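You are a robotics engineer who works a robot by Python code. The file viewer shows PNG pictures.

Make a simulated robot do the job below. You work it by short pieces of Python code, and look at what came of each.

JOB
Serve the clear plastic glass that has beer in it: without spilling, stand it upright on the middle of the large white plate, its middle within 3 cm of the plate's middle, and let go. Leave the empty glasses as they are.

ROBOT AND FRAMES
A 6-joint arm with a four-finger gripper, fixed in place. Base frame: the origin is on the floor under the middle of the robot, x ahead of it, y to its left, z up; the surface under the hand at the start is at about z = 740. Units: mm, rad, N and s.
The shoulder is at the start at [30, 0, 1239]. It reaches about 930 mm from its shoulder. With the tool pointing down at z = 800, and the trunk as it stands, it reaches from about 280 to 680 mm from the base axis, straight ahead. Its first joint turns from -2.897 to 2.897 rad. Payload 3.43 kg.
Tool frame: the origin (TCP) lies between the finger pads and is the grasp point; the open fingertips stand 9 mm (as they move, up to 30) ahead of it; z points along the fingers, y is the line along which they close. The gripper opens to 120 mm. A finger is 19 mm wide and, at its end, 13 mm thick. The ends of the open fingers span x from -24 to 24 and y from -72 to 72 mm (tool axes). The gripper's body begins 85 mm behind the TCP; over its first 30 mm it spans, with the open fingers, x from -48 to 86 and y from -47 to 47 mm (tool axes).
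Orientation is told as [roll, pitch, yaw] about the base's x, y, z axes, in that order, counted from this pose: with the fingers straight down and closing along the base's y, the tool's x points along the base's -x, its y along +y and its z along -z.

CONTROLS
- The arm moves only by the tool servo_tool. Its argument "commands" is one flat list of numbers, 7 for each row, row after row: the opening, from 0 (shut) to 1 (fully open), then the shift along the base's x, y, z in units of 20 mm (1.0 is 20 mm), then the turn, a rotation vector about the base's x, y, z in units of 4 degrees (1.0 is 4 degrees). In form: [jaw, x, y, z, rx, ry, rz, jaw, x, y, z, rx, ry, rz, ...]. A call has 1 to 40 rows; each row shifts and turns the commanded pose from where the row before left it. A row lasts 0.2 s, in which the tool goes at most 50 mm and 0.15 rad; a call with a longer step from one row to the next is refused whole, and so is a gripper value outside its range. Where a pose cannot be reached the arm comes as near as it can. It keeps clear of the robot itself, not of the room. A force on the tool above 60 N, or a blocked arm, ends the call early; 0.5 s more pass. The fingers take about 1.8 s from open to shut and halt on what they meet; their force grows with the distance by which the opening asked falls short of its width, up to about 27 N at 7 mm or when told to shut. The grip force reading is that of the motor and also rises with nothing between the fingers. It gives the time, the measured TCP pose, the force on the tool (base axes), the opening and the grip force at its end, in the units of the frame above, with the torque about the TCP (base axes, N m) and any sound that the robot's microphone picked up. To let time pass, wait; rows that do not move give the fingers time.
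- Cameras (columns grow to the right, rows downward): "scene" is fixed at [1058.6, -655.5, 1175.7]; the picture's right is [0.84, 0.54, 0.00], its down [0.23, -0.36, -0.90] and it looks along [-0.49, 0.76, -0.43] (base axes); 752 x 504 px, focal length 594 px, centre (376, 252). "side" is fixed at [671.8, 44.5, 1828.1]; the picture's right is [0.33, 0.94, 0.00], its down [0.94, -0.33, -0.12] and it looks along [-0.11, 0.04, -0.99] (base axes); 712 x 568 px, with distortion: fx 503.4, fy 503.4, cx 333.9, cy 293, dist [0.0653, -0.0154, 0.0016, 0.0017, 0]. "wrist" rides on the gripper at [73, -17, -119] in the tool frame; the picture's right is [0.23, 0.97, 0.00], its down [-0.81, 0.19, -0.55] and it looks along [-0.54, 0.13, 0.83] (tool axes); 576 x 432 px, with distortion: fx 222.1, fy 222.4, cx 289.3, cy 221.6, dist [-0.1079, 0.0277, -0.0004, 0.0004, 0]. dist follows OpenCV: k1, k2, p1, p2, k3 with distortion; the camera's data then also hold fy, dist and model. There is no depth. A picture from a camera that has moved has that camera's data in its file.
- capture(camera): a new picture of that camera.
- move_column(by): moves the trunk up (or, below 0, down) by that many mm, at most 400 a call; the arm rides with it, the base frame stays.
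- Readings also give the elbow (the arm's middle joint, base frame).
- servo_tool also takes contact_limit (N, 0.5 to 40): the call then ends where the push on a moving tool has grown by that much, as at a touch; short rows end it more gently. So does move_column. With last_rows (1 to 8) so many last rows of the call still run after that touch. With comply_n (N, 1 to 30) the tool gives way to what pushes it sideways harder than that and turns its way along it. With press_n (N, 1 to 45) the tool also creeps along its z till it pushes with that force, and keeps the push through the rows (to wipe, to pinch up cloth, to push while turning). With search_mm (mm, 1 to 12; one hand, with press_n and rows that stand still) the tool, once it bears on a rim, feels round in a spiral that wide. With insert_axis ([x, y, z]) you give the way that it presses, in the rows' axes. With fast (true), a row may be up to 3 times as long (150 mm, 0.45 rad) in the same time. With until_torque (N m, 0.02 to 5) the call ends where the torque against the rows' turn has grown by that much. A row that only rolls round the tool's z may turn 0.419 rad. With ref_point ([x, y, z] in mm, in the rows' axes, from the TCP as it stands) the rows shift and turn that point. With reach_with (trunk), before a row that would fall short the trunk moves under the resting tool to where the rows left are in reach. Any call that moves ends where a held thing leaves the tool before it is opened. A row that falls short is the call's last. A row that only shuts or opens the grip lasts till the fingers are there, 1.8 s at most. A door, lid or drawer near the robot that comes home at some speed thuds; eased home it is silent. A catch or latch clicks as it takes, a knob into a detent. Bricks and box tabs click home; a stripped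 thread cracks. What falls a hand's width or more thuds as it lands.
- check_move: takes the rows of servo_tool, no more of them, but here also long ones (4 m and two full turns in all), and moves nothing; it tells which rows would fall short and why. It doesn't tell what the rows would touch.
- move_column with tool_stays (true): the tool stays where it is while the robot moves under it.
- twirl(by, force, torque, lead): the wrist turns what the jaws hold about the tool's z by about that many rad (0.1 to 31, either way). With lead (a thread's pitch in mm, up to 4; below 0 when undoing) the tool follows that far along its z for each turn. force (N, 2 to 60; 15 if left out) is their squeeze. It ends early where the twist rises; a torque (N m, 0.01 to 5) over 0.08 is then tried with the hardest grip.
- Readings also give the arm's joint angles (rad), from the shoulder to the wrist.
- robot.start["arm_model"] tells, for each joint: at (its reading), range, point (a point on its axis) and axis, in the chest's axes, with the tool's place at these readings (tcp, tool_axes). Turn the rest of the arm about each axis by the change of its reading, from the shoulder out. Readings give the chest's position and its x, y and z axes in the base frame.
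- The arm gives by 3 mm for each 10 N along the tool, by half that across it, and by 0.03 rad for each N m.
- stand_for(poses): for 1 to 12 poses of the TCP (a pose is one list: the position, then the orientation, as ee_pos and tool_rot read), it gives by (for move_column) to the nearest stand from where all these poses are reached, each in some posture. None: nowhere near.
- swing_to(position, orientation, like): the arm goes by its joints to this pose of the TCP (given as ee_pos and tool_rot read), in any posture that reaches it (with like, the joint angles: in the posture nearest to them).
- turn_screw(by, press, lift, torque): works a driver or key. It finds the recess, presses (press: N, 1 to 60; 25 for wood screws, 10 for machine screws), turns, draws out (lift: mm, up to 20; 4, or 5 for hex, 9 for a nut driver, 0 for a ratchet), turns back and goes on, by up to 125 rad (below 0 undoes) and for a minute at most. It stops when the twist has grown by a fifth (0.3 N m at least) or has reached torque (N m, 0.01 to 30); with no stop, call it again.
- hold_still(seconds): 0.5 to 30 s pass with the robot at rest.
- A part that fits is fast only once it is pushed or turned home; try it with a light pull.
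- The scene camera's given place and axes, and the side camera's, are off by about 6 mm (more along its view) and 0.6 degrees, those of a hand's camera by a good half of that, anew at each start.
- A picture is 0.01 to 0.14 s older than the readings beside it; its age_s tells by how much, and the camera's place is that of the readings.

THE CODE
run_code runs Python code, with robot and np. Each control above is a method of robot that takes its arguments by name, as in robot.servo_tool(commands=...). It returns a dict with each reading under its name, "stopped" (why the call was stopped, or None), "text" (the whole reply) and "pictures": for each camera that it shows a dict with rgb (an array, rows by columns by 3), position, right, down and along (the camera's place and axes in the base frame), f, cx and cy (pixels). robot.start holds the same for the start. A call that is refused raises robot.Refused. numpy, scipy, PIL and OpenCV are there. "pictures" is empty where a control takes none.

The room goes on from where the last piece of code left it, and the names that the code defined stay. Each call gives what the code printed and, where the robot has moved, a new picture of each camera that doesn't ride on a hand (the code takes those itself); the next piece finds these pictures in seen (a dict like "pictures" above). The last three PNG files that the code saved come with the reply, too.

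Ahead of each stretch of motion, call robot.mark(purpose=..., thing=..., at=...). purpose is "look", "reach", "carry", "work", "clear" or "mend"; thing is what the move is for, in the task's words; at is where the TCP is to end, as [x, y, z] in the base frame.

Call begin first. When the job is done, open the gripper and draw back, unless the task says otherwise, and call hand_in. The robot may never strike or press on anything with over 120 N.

Request:
begin()

```text
The code runs in /workdir/runs/start0.
time_s: 0.0
ee_pos: [555.6, 48.1, 951.3]
tool_rot: [0.001, -0.001, 0.001]
contact_force: [0.3, -0.9, -0.1]
torque: [0.0, -0.01, 0.03]
finger_gap: 119.5
finger_force: 0.0
joint angles: [-0.091, 0.885, 0.0, 1.592, 0.0, 0.665, 0.091]
elbow: [326.2, 25.1, 1434.3]
trunk travel left (down, up): [-150.0, 290.0]
chest position: [0.8, -0.8, 1238.5]
chest axes: [[1.0, -0.0002, 0.0], [0.0002, 1.0, 0.0], [0.0, 0.0, 1.0]]
at 0 s; pictures: scene, side
```

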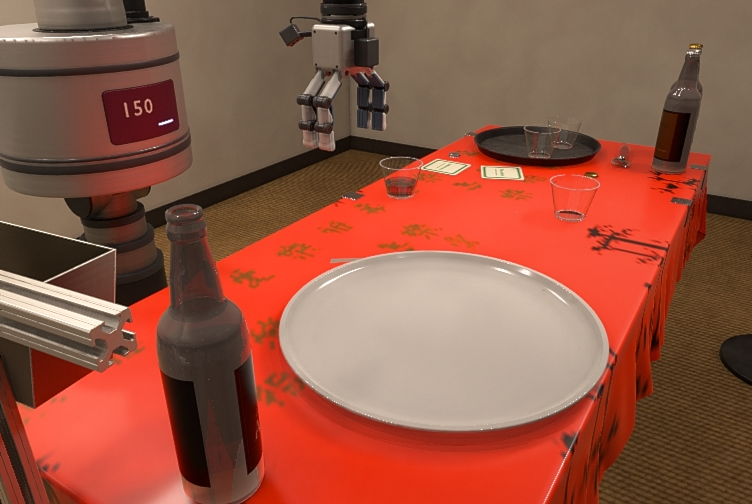

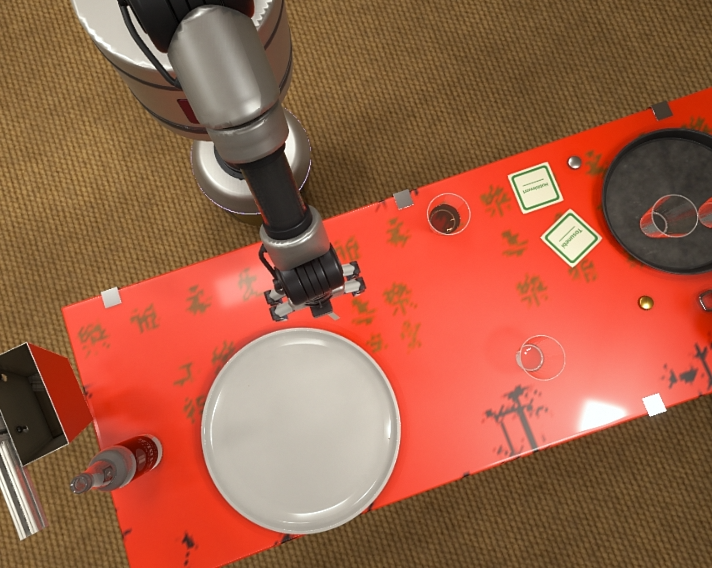

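```python
from PIL import Image
import cv2
print(robot.start.keys())
P = robot.start['pictures']
for k,v in P.items():
    print(k, {a:(b if a!='rgb' else b.shape) for a,b in v.items()})
print(robot.start['arm_model'])
def crop(img, box, s, name):
    im = Image.fromarray(np.asarray(img).astype(np.uint8)).crop(box)
    im = im.resize((im.width*s, im.height*s), Image.BICUBIC); im.save(name)
crop(P['scene']['rgb'], (360,140,440,215), 10, 'a.png')
crop(P['side']['rgb'], (410,175,490,250), 10, 'b.png')
w = robot.capture(camera='wrist')
print(w['text'])
W0 = w['pictures']['wrist']
Image.fromarray(W0['rgb']).resize((1152,864), Image.BICUBIC).save('c.png')
```

```text
dict_keys(['stopped', 'text', 'time_s', 'ee_pos', 'tool_rot', 'contact_force', 'torque', 'finger_gap', 'finger_force', 'joint angles', 'elbow', 'trunk travel left (down, up)', 'chest position', 'chest axes', 'pictures', 'arm_model'])
scene {'position': array([1058.6, -655.5, 1175.7]), 'right': array([0.8429, 0.5381, 0.    ]), 'down': array([ 0.231 , -0.3618, -0.9032]), 'along': array([-0.486 ,  0.7613, -0.4293]), 'f': 594.0, 'cx': 376.0, 'cy': 252.0, 'age_s': 0.049, 'rgb': (504, 752, 3)}
wrist {'position': array([ 482.3,   30.9, 1070.3]), 'right': array([-2.314e-01,  9.728e-01, -3.000e-04]), 'down': array([0.8111, 0.1931, 0.5522]), 'along': array([ 0.5372,  0.1275, -0.8337]), 'f': 222.1, 'cx': 289.3, 'cy': 221.6, 'fy': 222.4, 'dist': array([-0.1079,  0.0277, -0.0004,  0.0004,  0.    ]), 'model': 'radial', 'age_s': 0.019, 'rgb': (432, 576, 3)}
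side {'position': array([ 671.8,   44.5, 1828.1]), 'right': array([0.3292, 0.9443, 0.    ]), 'down': array([ 0.9374, -0.3268, -0.1206]), 'along': array([-0.1138,  0.0397, -0.9927]), 'f': 503.4, 'cx': 333.9, 'cy': 293.0, 'fy': 503.4, 'dist': array([ 0.0653, -0.0154,  0.0016,  0.0017,  0.    ]), 'model': 'radial', 'age_s': 0.026, 'rgb': (568, 712, 3)}
{'at': [-0.09076, 0.88506, 0.0, 1.59226, 0.0, 0.66427, 0.09093], 'range': [[-2.86234, 2.86234], [-1.46608, 2.05949], [0.0, 0.0], [0.03491, 2.56563], [-2.86234, 2.86234], [-2.00713, 2.00713], [-3.00197, 3.00197]], 'point': [[30.0, 0.0, -163.7], [30.0, 0.0, 0.0], [111.8, 7.4, 67.2], [325.9, 26.9, 195.3], [419.0, 35.4, 135.8], [555.3, 47.8, -38.9], [555.3, 47.8, -108.9]], 'axis': [[0.0, 0.0, -1.0], [-0.0906, 0.9959, 0.0], [0.0, 0.0, 0.0], [-0.0906, 0.9959, 0.0], [0.614, 0.0558, -0.7874], [-0.0906, 0.9959, 0.0], [-0.0001, 0.0, -1.0]], 'slides': [False, False, False, False, False, False, False], 'tcp': [555.3, 47.8, -286.9], 'tool_axes': [[-1.0, 0.0002, 0.0001], [0.0002, 1.0, 0.0], [-0.0001, 0.0, -1.0]]}
taken
at 0 s; pictures: a.png, b.png, c.png
```

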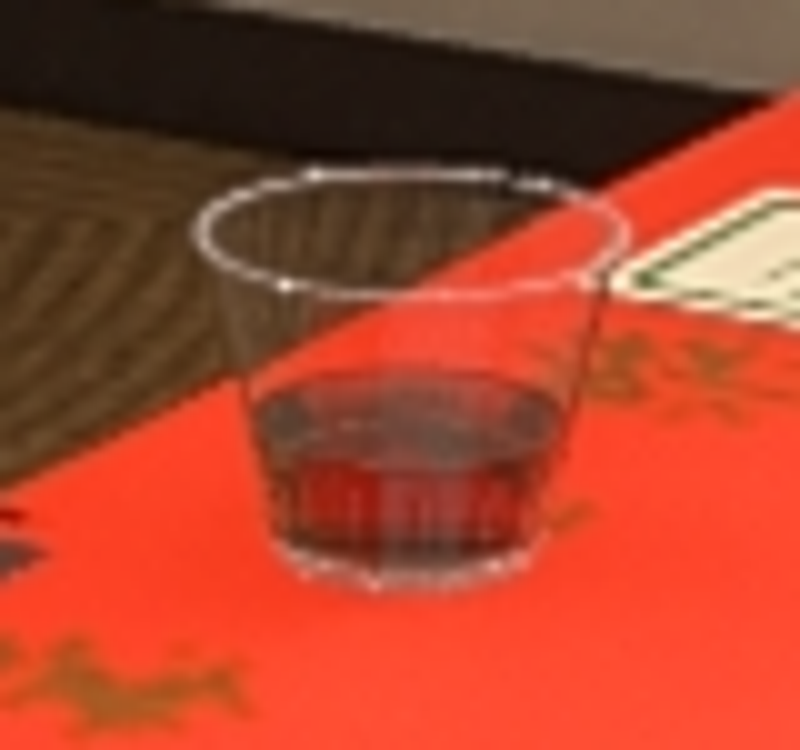

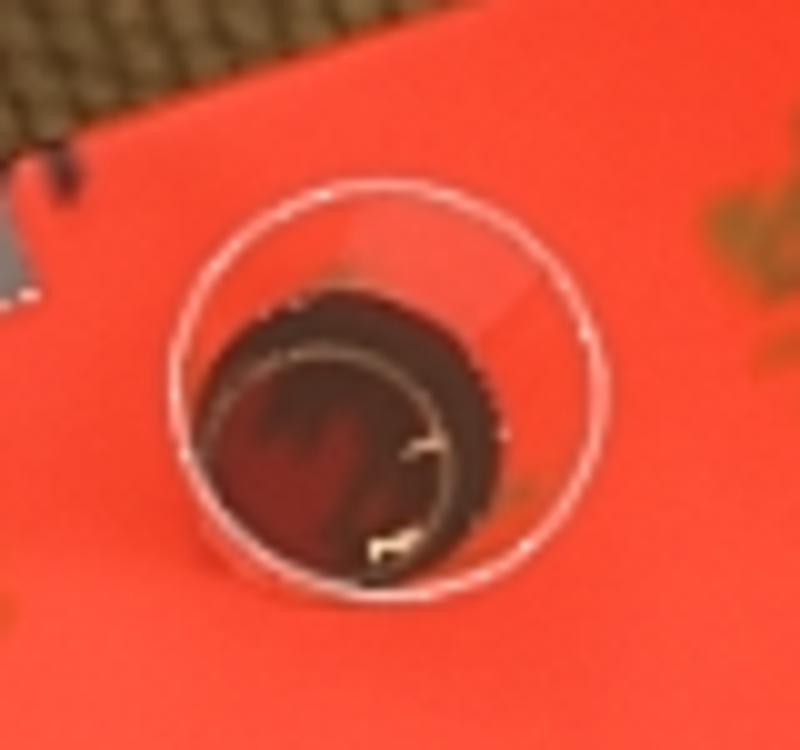

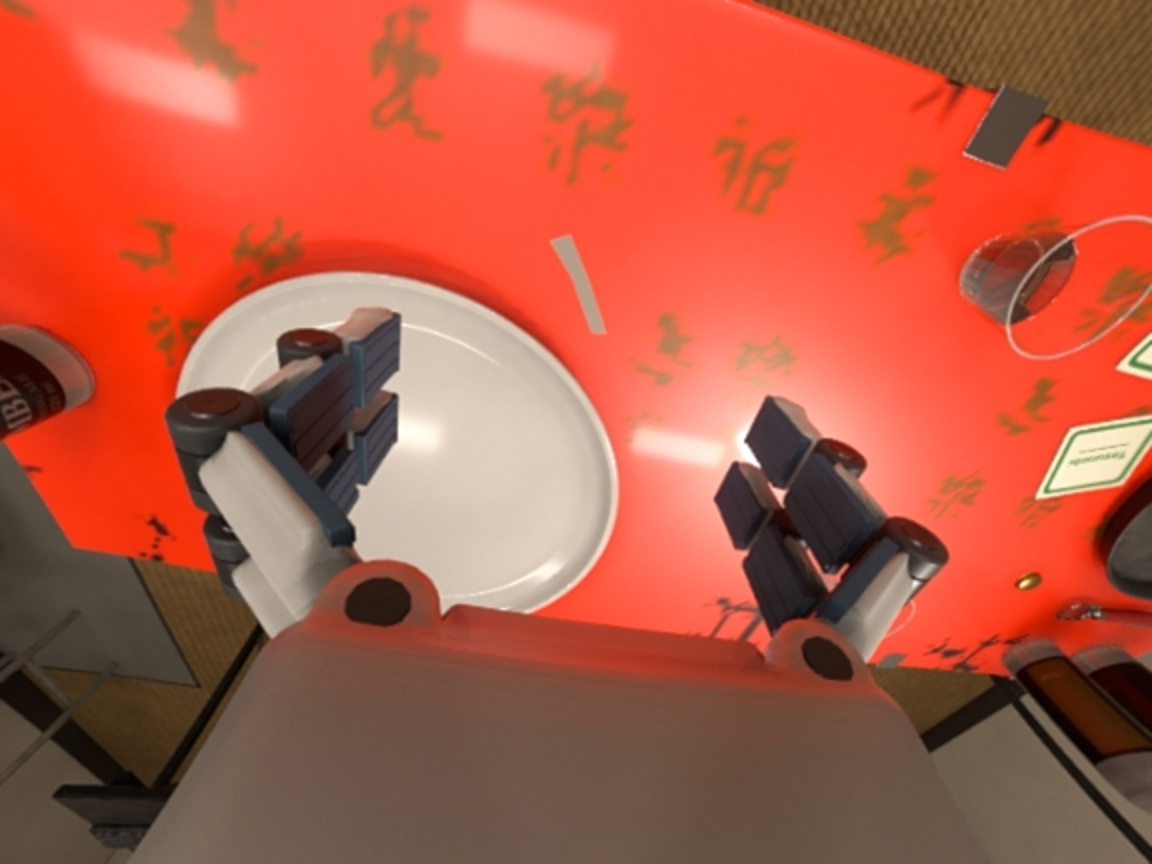

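```python
def KD(c):
    K = np.array([[c['f'],0,c['cx']],[0,c.get('fy',c['f']),c['cy']],[0,0,1.]])
    return K, np.array(c.get('dist',np.zeros(5)),float)
def Rm(c): return np.array([c['right'],c['down'],c['along']],float)
def proj(c, X):
    X=np.atleast_2d(X).astype(float); K,D=KD(c)
    Xc=(X-np.array(c['position']))@Rm(c).T
    return cv2.projectPoints(Xc,np.zeros(3),np.zeros(3),K,D)[0].reshape(-1,2)
def ray(c, uv):
    K,D=KD(c); uv=np.atleast_2d(uv).astype(float)
    n=cv2.undistortPointsIter(uv.reshape(-1,1,2),K,D,None,None,(3,100,1e-9)).reshape(-1,2)
    d=np.c_[n,np.ones(len(n))]@Rm(c)
    return d/np.linalg.norm(d,axis=1,keepdims=True)
def onz(c,uv,z):
    d=ray(c,uv); p=np.array(c['position']); return p+d*((z-p[2])/d[:,2:3])
def tri(obs):
    A=np.zeros((3,3)); b=np.zeros(3)
    for c,uv in obs:
        d=ray(c,uv)[0]; M=np.eye(3)-np.outer(d,d); A+=M; b+=M@np.array(c['position'])
    X=np.linalg.solve(A,b)
    return X,[np.round(proj(c,X)[0]-np.array(uv),1) for c,uv in obs]
S,D_=P['scene'],P['side']
print('rim',tri([(S,(400.7,162.6)),(D_,(448.4,213.6))]))
print('base',tri([(S,(400.0,193.5)),(D_,(441.9,221.5))]))
print('plate',tri([(S,(444,330)),(D_,(301,430))]))
crop(S['rgb'], (470,100,630,235), 6, 'a.png')
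crop(D_['rgb'], (500,120,712,400), 4, 'b.png')
crop(W0['rgb'], (466,90,576,200), 8, 'c.png')
```

```text
rim (array([475.80587035, 357.46446645, 821.7438499 ]), [array([1.8, 0.1]), array([-1.4, -1.1])])
base (array([474.71312469, 358.9769895 , 754.69201719]), [array([1.8, 0.1]), array([-1.3, -1.1])])
plate (array([791.63201592, -71.31988826, 764.14292166]), [array([2.6, 0. ]), array([-1.1, -1.1])])
at 0 s; pictures: a.png, b.png, c.png
```

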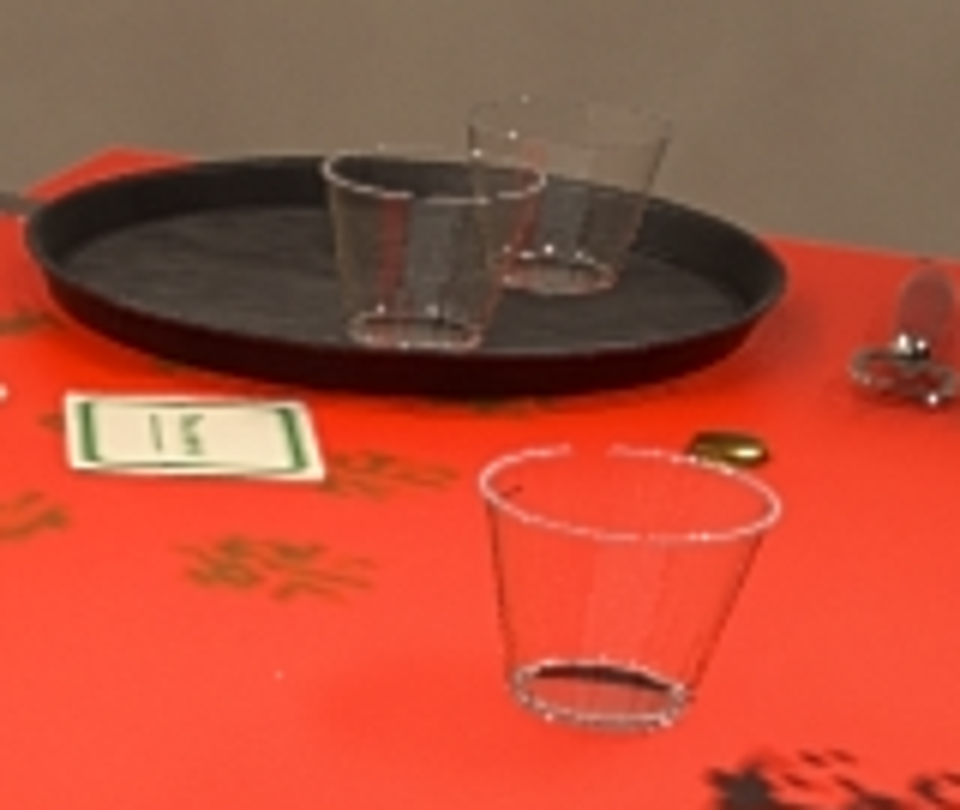

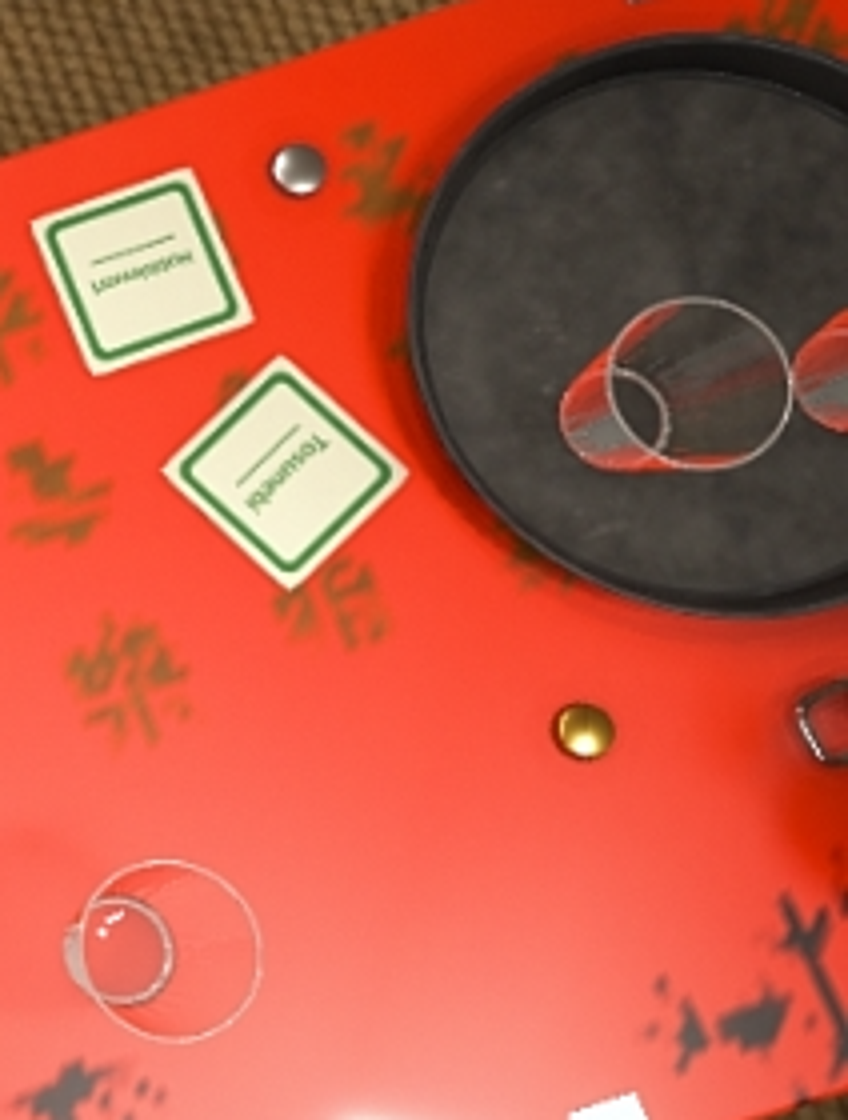

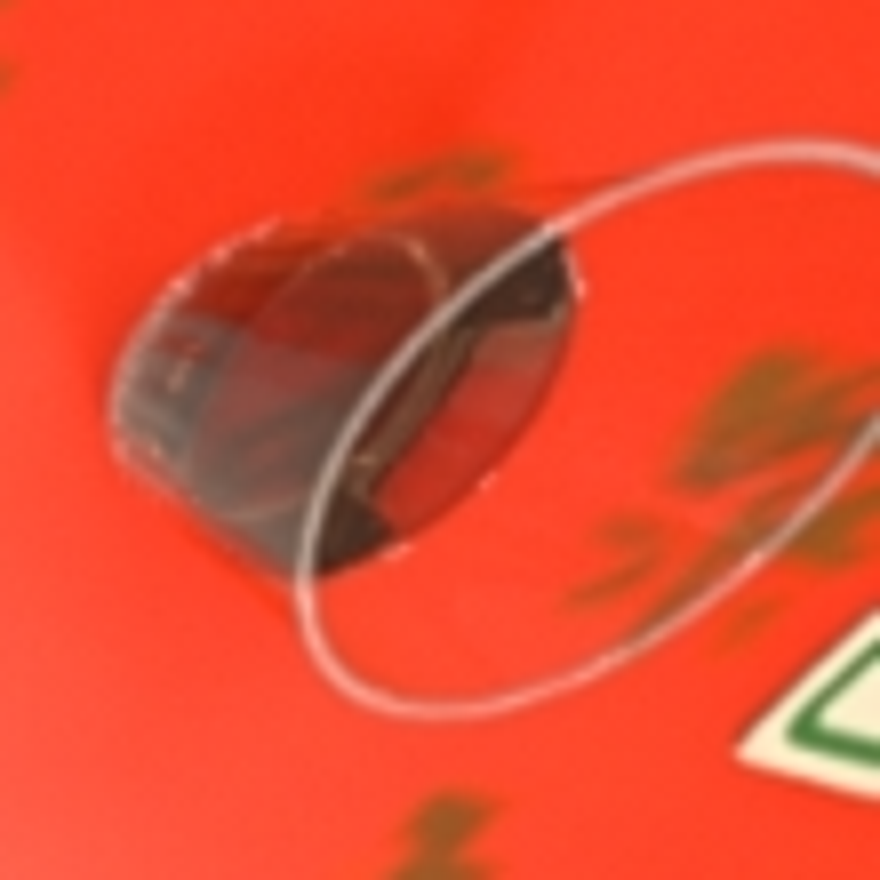

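```python
crop(S['rgb'], (265,235,625,445), 3, 'a.png')
crop(D_['rgb'], (190,260,420,545), 4, 'b.png')
crop(S['rgb'], (280,0,420,160), 6, 'c.png')
```

```text
at 0 s; pictures: a.png, b.png, c.png
```

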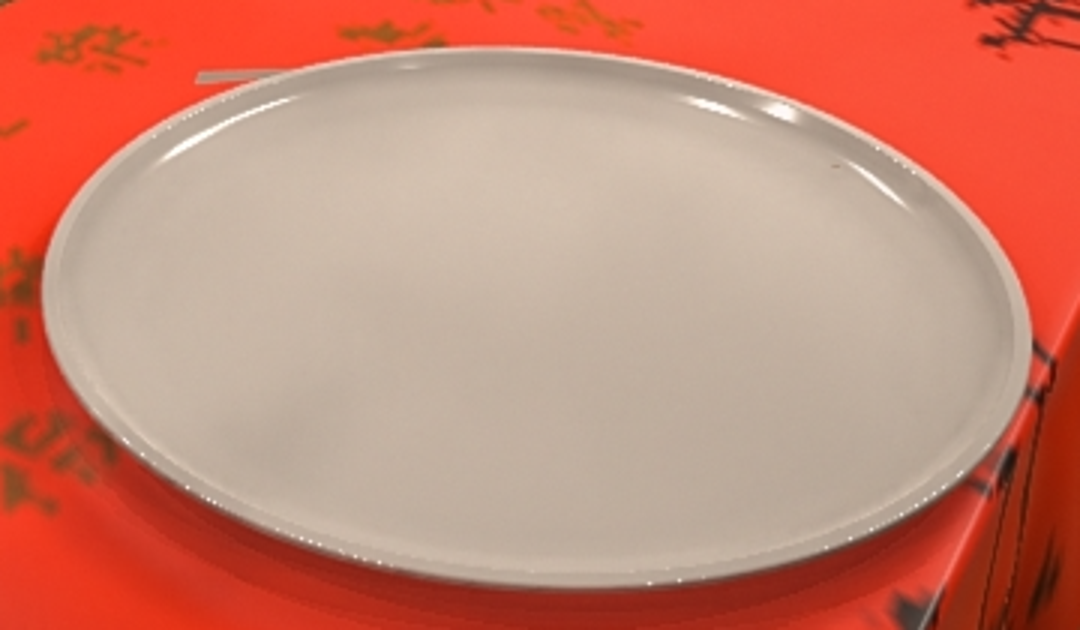

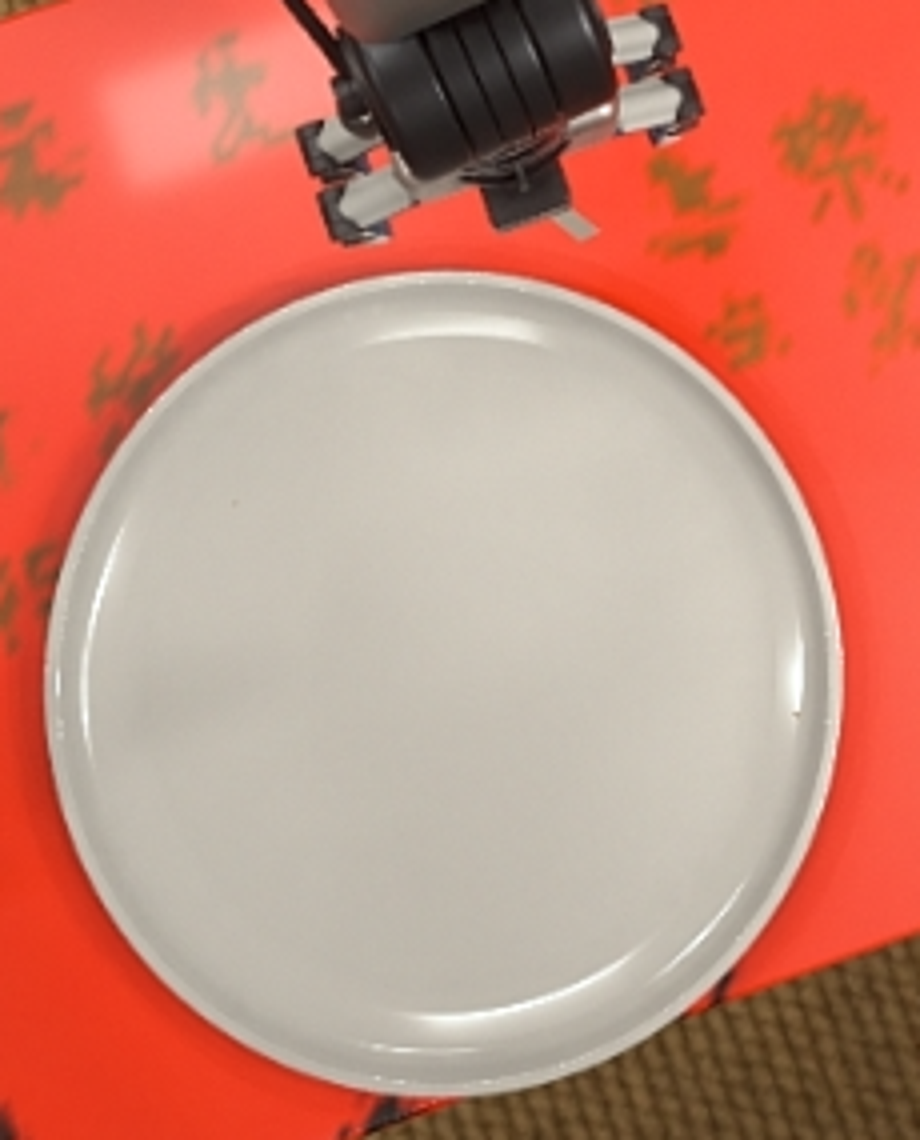

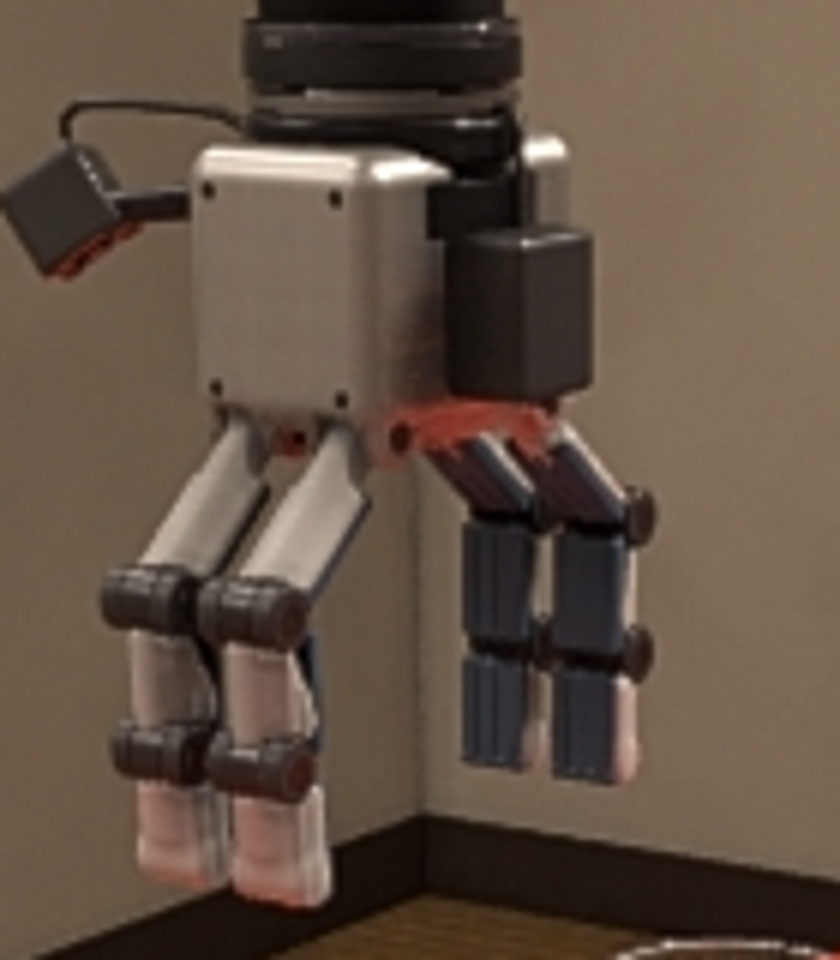

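```python
from scipy.optimize import least_squares
from scipy.spatial.transform import Rotation as Rot
from scipy.ndimage import map_coordinates, gaussian_filter
def cp(o,s,pts): return np.array(pts,float)/s+np.array(o)-0.5
rimS=cp((360,140),10,[(199,232),(230,200),(315,175),(400,170),(480,174),(545,185),(610,213),(628,240),(590,278),(520,292),(440,297),(350,294),(285,286),(220,262)])
rimD=cp((410,175),10,[(385,185),(300,202),(220,260),(175,380),(187,455),(250,550),(330,590),(400,598),(470,580),(525,545),(585,470),(604,390),(588,332),(540,250),(460,200)])
rimW=cp((466,90),8,[(860,156),(800,149),(700,163),(620,195),(550,235),(450,312),(370,402),(320,500),(304,590),(320,660),(370,702),(440,712),(520,700),(620,660),(700,607),(760,557),(830,485),(875,425)])
baseS=cp((360,140),10,[(280,550),(305,572),(375,585),(440,583),(490,575),(525,562)])
baseD=cp((410,175),10,[(210,430),(240,380),(290,353),(325,349),(380,362),(425,405),(447,470),(435,520)])
baseW=cp((466,90),8,[(275,222),(222,255),(180,290),(140,345),(118,405),(122,455)])
# plate edges
def edge_pts(c, ctr, r, z, angs, half=7):
    img=c['rgb'].astype(float); ch=img[...,2]/(img[...,0]+10)
    out=[]
    for a in angs:
        X=np.array([ctr[0]+r*np.cos(a),ctr[1]+r*np.sin(a),z]); T=np.array([-np.sin(a),np.cos(a),0])
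        p=proj(c,X)[0]; t=proj(c,X+T)[0]-p; t/=np.linalg.norm(t); n=np.array([t[1],-t[0]])
        if n@(p-proj(c,[ctr[0],ctr[1],z])[0])<0: n=-n
        s=np.arange(-half,half,.1); q=p+s[:,None]*n
        v=map_coordinates(ch,[q[:,1],q[:,0]],order=1); g=np.gradient(gaussian_filter(v,6))
        i=np.argmin(g)
        if v[-10:].mean()<0.35 and v[:10].mean()>0.6: out.append(q[i])
    return np.array(out)
plD0=cp((190,260),4,[(440,270),(44,690),(845,690),(450,1097),(150,405),(740,400),(160,985),(720,990)])
q=onz(D_,plD0,768); A=np.c_[2*q[:,:2],np.ones(len(q))]; s=np.linalg.lstsq(A,(q[:,:2]**2).sum(1),rcond=None)[0]
pc=s[:2]; pr=np.sqrt(s[2]+pc@pc); print(pc,pr)
angs=np.linspace(0,2*np.pi,48,endpoint=False)
plD=edge_pts(D_,pc,pr,768,angs); plS=edge_pts(S,pc,pr,768,angs,12); plW=edge_pts(W0,pc,pr,768,angs,9)
print(len(plD),len(plS),len(plW))
def show(c,sets,name,s=2):
    im=cv2.resize(np.ascontiguousarray(c['rgb']),None,fx=s,fy=s,interpolation=cv2.INTER_CUBIC)
    for pts,col in sets:
        for p in pts: cv2.circle(im,(int(round((p[0]+.5)*s-.5)),int(round((p[1]+.5)*s-.5))),2,col,-1)
    Image.fromarray(im).save(name)
show(S,[(plS,(0,0,255)),(rimS,(0,255,0))],'a.png');show(D_,[(plD,(0,0,255)),(rimD,(0,255,0))],'b.png');show(W0,[(plW,(0,0,255)),(rimW,(0,255,0))],'c.png')
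```

```text
[788.91246569 -68.0095844 ] 204.60981252499343
42 40 27
at 0 s; pictures: a.png, b.png, c.png
```

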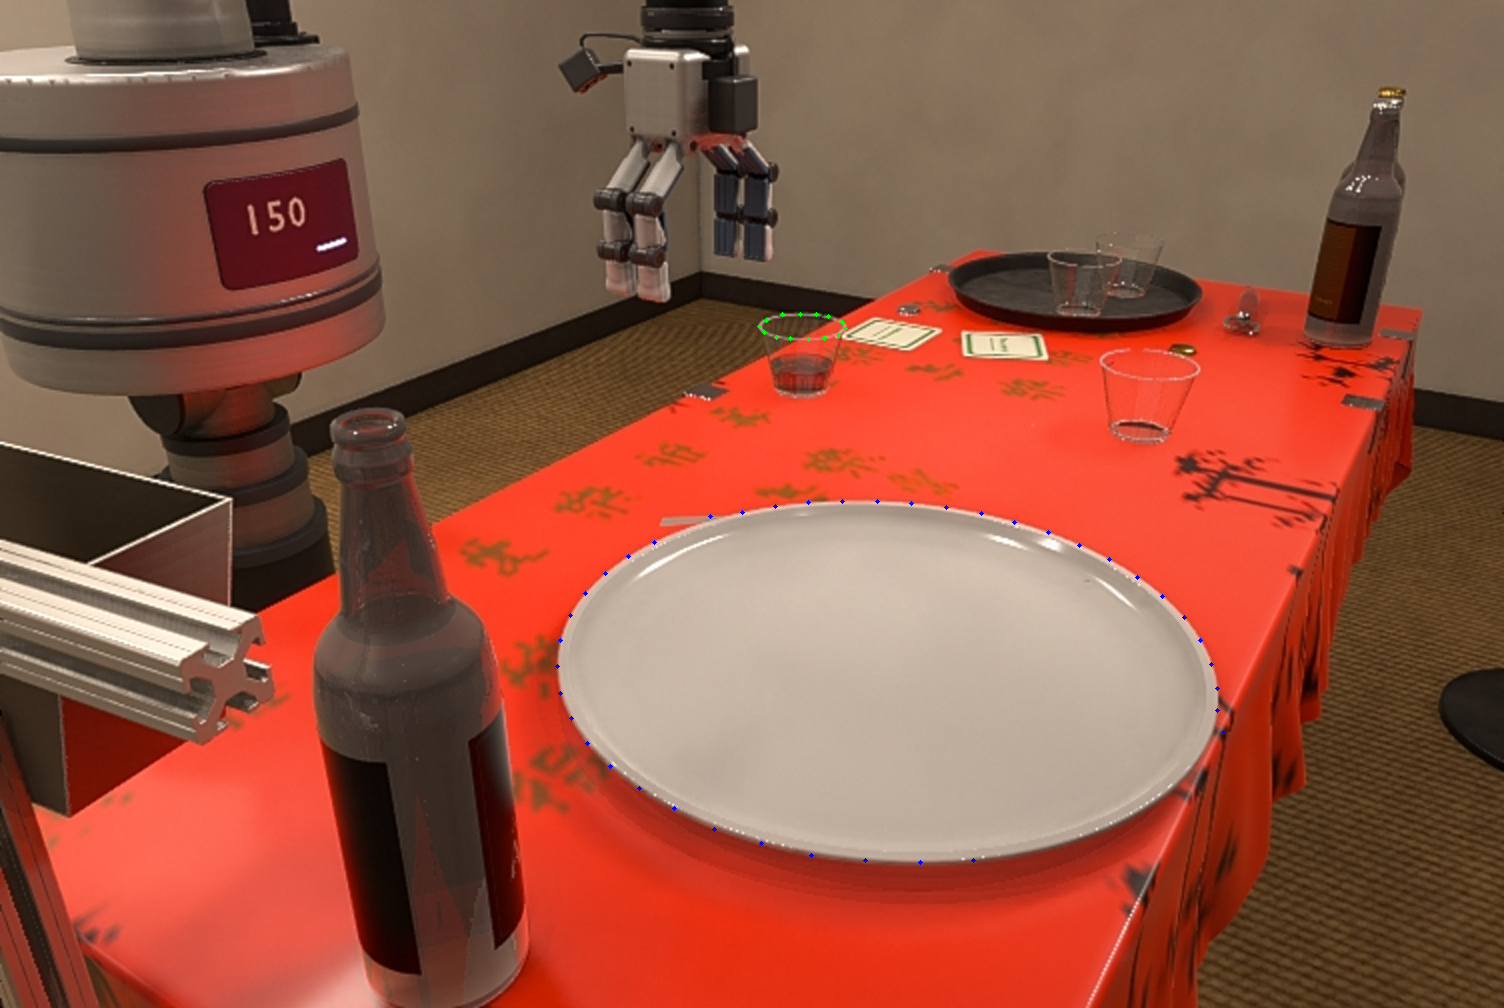

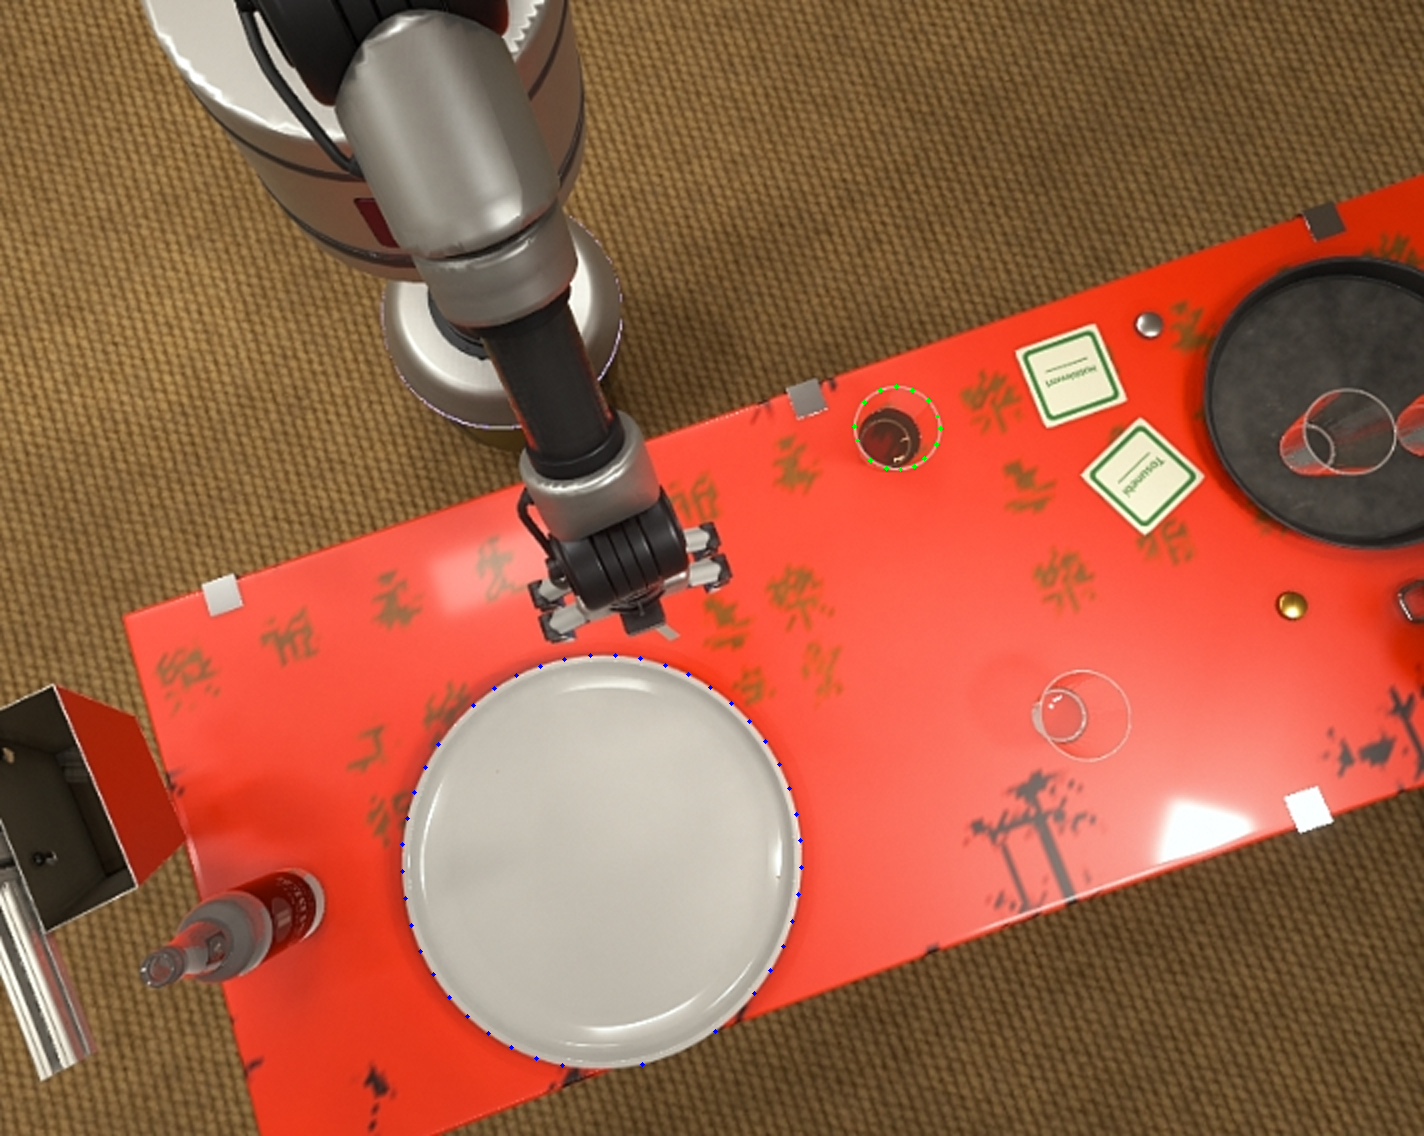

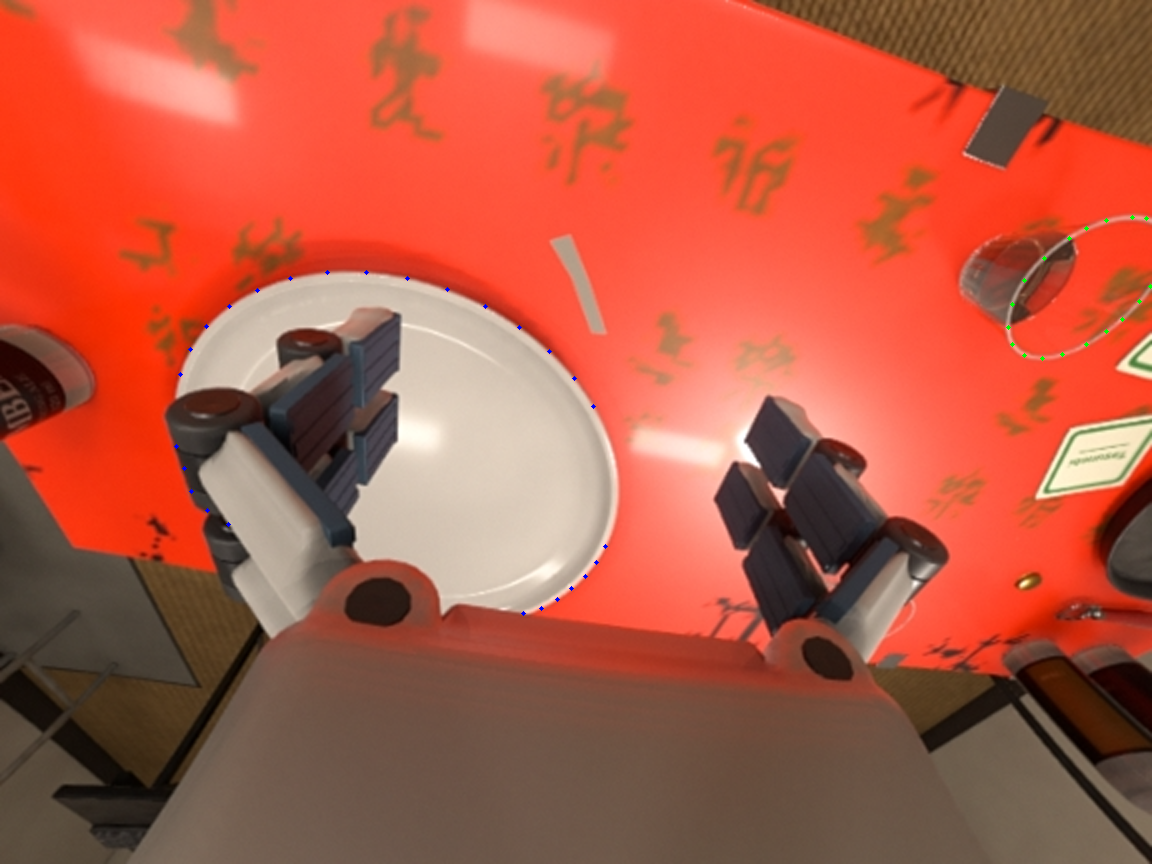

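```python
plW=plW[~((plW[:,0]<130)&(plW[:,1]>200))]
plS=plS[~((plS[:,0]>610))]
def adj(c,p):
    c2=dict(c); R=Rot.from_rotvec(np.radians(p[3:6])).as_matrix()
    c2['position']=np.array(c['position'])+p[:3]
    for k in('right','down','along'): c2[k]=R@np.array(c[k])
    return c2
th=np.linspace(0,2*np.pi,361)
def circ(x,y,z,r): return np.c_[x+r*np.cos(th),y+r*np.sin(th),np.full(len(th),z)]
def cres(c,pts,C):
    p=proj(c,C); a=p[:-1]; d=p[1:]-a
    v=pts[:,None]-a[None]; t=np.clip((v*d).sum(2)/(d*d).sum(1),0,1)
    e=v-t[...,None]*d; n=np.linalg.norm(e,axis=2); i=n.argmin(1); k=np.arange(len(pts))
    return n[k,i]*np.sign(d[i,0]*e[k,i,1]-d[i,1]*e[k,i,0])
h=lambda *p: np.array(p)/2-.5
# table points: (scene, side, wrist)
tp=[(cp((470,100),6,[(325,481)])[0],cp((500,120),4,[(289,590)])[0],h(1035,498)),
    (cp((470,100),6,[(68,470)])[0],cp((500,120),4,[(163,470)])[0],h(1070,428)),
    (cp((470,100),6,[(64,394)])[0],cp((500,120),4,[(281,355)])[0],None),
    (cp((470,100),6,[(306,401)])[0],cp((500,120),4,[(409,473)])[0],None),
    (None,cp((190,260),4,[(583,241)])[0],h(592,333)),
    (None,cp((190,260),4,[(600,231)])[0],h(606,333)),
    (cp((265,235),3,[(195,84)])[0],None,h(550,240)),
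    (cp((265,235),3,[(199,72)])[0],None,h(570,235)),
    (None,h(795,419),h(964,152)),(None,h(828,410),h(1004,168)),
    (None,cp((500,120),4,[(95,377)])[0],h(1117,369)),
   ]
tp0=[]
for t in tp:
    c,uv=(D_,t[1]) if t[1] is not None else (W0,t[2]); tp0+=list(onz(c,uv,745)[0,:2])
ee=np.array([555.6,48.1,951.3])
fing=[((-24,59.75,-9),(465,762)),((-5,59.75,-9),(522,768)),((5,59.75,-9),(553,775)),((24,59.75,-9),(612,783))]
def res(x):
    cs=[adj(S,x[0:6]),adj(D_,x[6:12]),adj(W0,x[12:18])]
    cx,cy,zr,rr,zb,rb,px,py,pz,pr,zt=x[18:29]
    r=[x[0:3]/4,x[3:6]/.4,x[6:9]/4,x[9:12]/.4,x[12:15]/2.2,x[15:18]/.22,[(zt-740)/6],[(zb-zt-1.5)/1.5]]
    for c,a,b,p in zip(cs,(rimS,rimD,rimW),(baseS,baseD,baseW),(plS,plD,plW)):
        r+=[cres(c,a,circ(cx,cy,zr,rr))/.6,cres(c,b,circ(cx,cy,zb,rb))/1.,cres(c,p,circ(px,py,pz,pr))/1.2]
    for i,t in enumerate(tp):
        X=[x[29+2*i],x[30+2*i],zt+1]
        for c,uv in zip(cs,t):
            if uv is not None: r.append((proj(c,X)[0]-uv)/.8)
    for X,uv in fing: r.append((proj(cs[0],ee+np.array(X))[0]-cp((280,0),6,[uv])[0])/1.5)
    return np.concatenate(r)
x0=np.r_[np.zeros(18),475,358,815,43,745,26,789,-68,765,205,743,tp0]
sol=least_squares(res,x0,loss='soft_l1'); x=sol.x
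np.set_printoptions(precision=2,suppress=True,linewidth=150)
sd=np.sqrt(np.diag(np.linalg.inv(sol.jac.T@sol.jac)))
print(x[:18].reshape(3,6)); print(x[18:29]); print(sd[18:29]); print(np.sqrt((sol.fun**2).mean())); print(sol.fun[-8:])
Sa,Da,Wa=adj(S,x[0:6]),adj(D_,x[6:12]),adj(W0,x[12:18])
```

```text
[[ 0.41 -1.68 -4.92 -0.36 -0.12  0.06]
 [-1.25  0.13 -2.47 -0.11  0.43  0.02]
 [-1.35 -0.56  3.41  0.22 -0.05  0.01]]
[466.85 361.62 805.18  43.72 739.09  27.75 778.78 -70.33 764.37 203.57 737.47]
[2.18 3.15 1.76 0.3  2.07 0.68 1.75 2.13 1.84 0.88 1.96]
0.34541783980577345
[-0.68 -0.23 -0.31  0.16 -0.17 -0.05  0.19  0.15]
at 0 s; pictures: none, as the robot has not moved
```

```python
def Rrpy(r): return Rot.from_euler('xyz',r)
def rows_from(p0,R0,poses,jaws):
    out=[]; p,R=np.array(p0,float),R0
    if np.isscalar(jaws): jaws=[jaws]*len(poses)
    for (q,Q),j in zip(poses,jaws):
        out+=[float(j)]+list((np.array(q)-p)/20)+list(np.degrees((Q*R.inv()).as_rotvec())/4); p,R=np.array(q,float),Q
    return [float(v) for v in out]
def ease(n): 
    t=np.arange(1,n+1)/n; return (1-np.cos(np.pi*t))/2
tilt=np.radians(30); yawG=np.radians(35); yawP=np.radians(-5)
RG=Rrpy([0,-tilt,yawG]); RP=Rrpy([0,-tilt,yawP])
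dG=RG.apply([0,0,-1]); dP=RP.apply([0,0,-1])
rim=np.array([466.9,361.6,805.2]); plate=np.array([778.8,-70.3])
G=rim-6*dG; PRE=G-70*dG
PL=np.r_[plate,805.2+8]-6*dP
p0=np.array(robot.start['ee_pos']); R0=Rrpy(robot.start['tool_rot'])
print(G,PRE,PL)
r=robot.check_move(commands=rows_from(p0,R0,[(PRE,RG),(G,RG),(G+[0,0,70],RG),(PL+[0,0,60],RP),(PL-[0,0,10],RP),(PL-90*dP,RP)],1))
print(r['text'])
print(robot.stand_for(poses=[list(G)+[0,-tilt,yawG],list(PL)+[0,-tilt,yawP]])['text'])
```

```text
[464.44 359.88 810.4 ] [435.77 339.8  871.02] [775.81 -70.04 818.4 ]
would fall short: row 1, 2, 4, 5, 6 (row 1: the arm can't take that pose from this posture; short by 138.0 mm and 0.332 rad; another posture of the arm reaches the last pose; with reach_with the robot looks for a place from which the rows are in reach)
by: -100.0
at 0 s; pictures: scene, side
```

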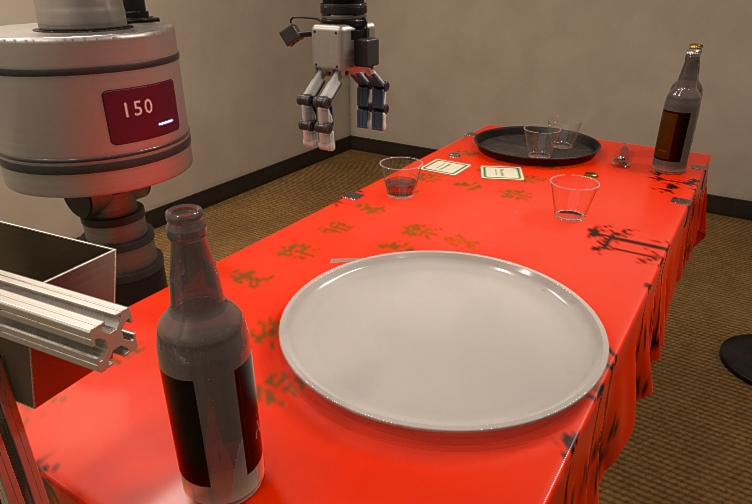

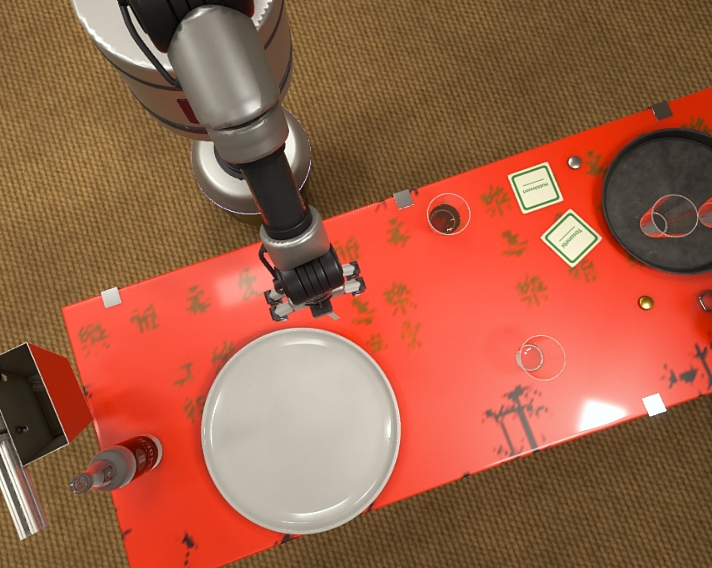

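```python
AM=robot.start['arm_model']; q0=np.array(AM['at']); idx=[0,1,3,4,5,6]
chest=np.array(robot.start['chest position'])
T0=np.array(AM['tool_axes']).T
def fk(q,dz=0):
    p=np.array(AM['tcp'],float); R=Rot.identity()
    for i in reversed(idx):
        a=np.array(AM['axis'][i]); a=a/np.linalg.norm(a); Q=Rot.from_rotvec(a*(q[i]-q0[i])); o=np.array(AM['point'][i])
        p=o+Q.apply(p-o); R=Q*R
    return p+chest+[0,0,dz],R
def ik(p,R,qs,dz=0):
    def f(v):
        q=qs.copy(); q[idx]=v; a,B=fk(q,dz); return np.r_[a-p,200*(B*R.inv()).as_rotvec(),1e-3*(v-qs[idx])]
    s=least_squares(f,qs[idx]); q=qs.copy(); q[idx]=s.x; return q,np.linalg.norm(s.fun[:6])
def seg(a,A,b,B,ts): 
    rv=(B*A.inv()).as_rotvec(); return [(a+(b-a)*t,Rot.from_rotvec(rv*t)*A) for t in ts]
def trial(tl,yg,yp,dz=0,verbose=True):
    RG=Rrpy(np.radians([0,-tl,yg])); RP=Rrpy(np.radians([0,-tl,yp])); dG=RG.apply([0,0,-1]); dP=RP.apply([0,0,-1])
    G=rim-6*dG; PL=np.r_[plate,813]-6*dP
    way=[(p0,R0),(G-70*dG,RG),(G,RG),(G+[0,0,60],RG),(PL+[0,0,50],RP),(PL-[0,0,8],RP),(PL-90*dP,RP)]
    q=q0.copy(); print('tilt',tl,'yaw',yg,yp,'dz',dz); tot=np.zeros(7); m=9
    for (a,A),(b,B) in zip(way[:-1],way[1:]):
        for p,R in seg(a,A,b,B,np.linspace(0,1,7)[1:]):
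            qn,e=ik(p,R,q,dz); tot+=abs(qn-q); q=qn; m=min(m,abs(q[5]))
        if verbose: print('  ',q,round(e,1))
    print('   total',tot,'min j6',round(m,2))
    if dz==0: print('   ',robot.check_move(commands=rows_from(p0,R0,way[1:],1))['text'])
trial(30,-5,-5); trial(35,-5,-5); trial(40,-5,-5); trial(25,-5,-5,-100); trial(25,10,-5,-150)
```

```text
tilt 30 yaw -5 -5 dz 0
   [-0.94  1.05  0.    1.76 -1.48  0.44  2.44] 0.0
   [-0.88  1.23  0.    1.59 -1.55  0.42  2.45] 0.0
   [-0.88  1.08  0.    1.68 -1.42  0.43  2.31] 0.0
   [ 0.09  1.38  0.    0.91  0.01  0.33 -0.01] 0.0
   [ 0.09  1.54  0.    0.75  0.01  0.33 -0.01] 0.0
   [ 0.09  1.18  0.    1.26  0.02  0.17 -0.03] 0.0
   total [1.88 1.43 0.   2.26 4.22 1.39 5.1 ] min j6 0.12
    every row is in reach
tilt 35 yaw -5 -5 dz 0
   [-0.99  1.08  0.    1.79 -1.64  0.53  2.64] 0.0
   [-0.91  1.25  0.    1.61 -1.71  0.51  2.63] 0.0
   [-0.91  1.09  0.    1.71 -1.61  0.5   2.52] 0.0
   [ 0.09  1.35  0.    1.03  0.03  0.15 -0.03] 0.0
   [ 0.09  1.5   0.    0.89  0.03  0.14 -0.03] 0.0
   [ 0.09  1.17  0.    1.38  2.81  0.01 -2.82] 0.0
   total [1.97 1.39 0.   2.22 7.96 1.51 8.39] min j6 0.0
    every row is in reach
tilt 40 yaw -5 -5 dz 0
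   [-1.03  1.11  0.    1.8  -1.74  0.63  2.78] 0.0
   [-0.94  1.27  0.    1.62 -1.8   0.6   2.76] 0.0
   [-0.94  1.12  0.    1.73 -1.73  0.59  2.67] 0.0
   [ 0.09  1.33  0.    1.12 -3.55  0.01  3.54] 0.0
   [ 0.09  1.49  0.    0.98 -3.33  0.02  3.32] 0.0
   [ 0.09  1.17  0.    1.47 -3.17  0.19  3.16] 0.0
   total [2.06 1.38 0.   2.24 4.34 1.7  4.08] min j6 0.01
    would fall short: row 5, 6 (row 5: joint 4 at its end (1 is at the shoulder); short by 23.0 mm and 0.0 rad; another posture of the arm reaches the last pose; with reach_with the robot looks for a place from which the rows are in reach)
tilt 25 yaw -5 -5 dz -100
   [-0.9   0.8   0.    1.8  -0.92  0.46  1.8 ] 0.0
   [-0.85  0.97  0.    1.69 -1.05  0.4   1.9 ] 0.0
   [-0.85  0.84  0.    1.73 -0.87  0.46  1.7 ] 0.0
   [ 0.09  1.21  0.    0.89  0.    0.6  -0.01] 0.0
   [ 0.09  1.33  0.    0.83  0.01  0.54 -0.01] 0.0
   [ 0.09  1.03  0.    1.18  0.01  0.5  -0.01] 0.0
   total [1.79 1.56 0.   1.89 2.24 1.15 3.71] min j6 0.26
tilt 25 yaw 10 -5 dz -150
   [-0.84  0.64  0.    1.91 -0.86  0.35  1.45] 0.0
   [-0.81  0.82  0.    1.81 -1.04  0.29  1.6 ] 0.0
   [-0.81  0.69  0.    1.82 -0.76  0.37  1.32] 0.0
   [ 0.09  1.13  0.    0.91  0.    0.67 -0.01] 0.0
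   [ 0.09  1.23  0.    0.89  0.    0.59 -0.01] 0.0
   [ 0.09  0.95  0.    1.18  0.01  0.58 -0.01] 0.0
   total [1.69 1.61 0.   1.75 2.08 1.32 3.13] min j6 0.27
at 0 s; pictures: scene, side
```

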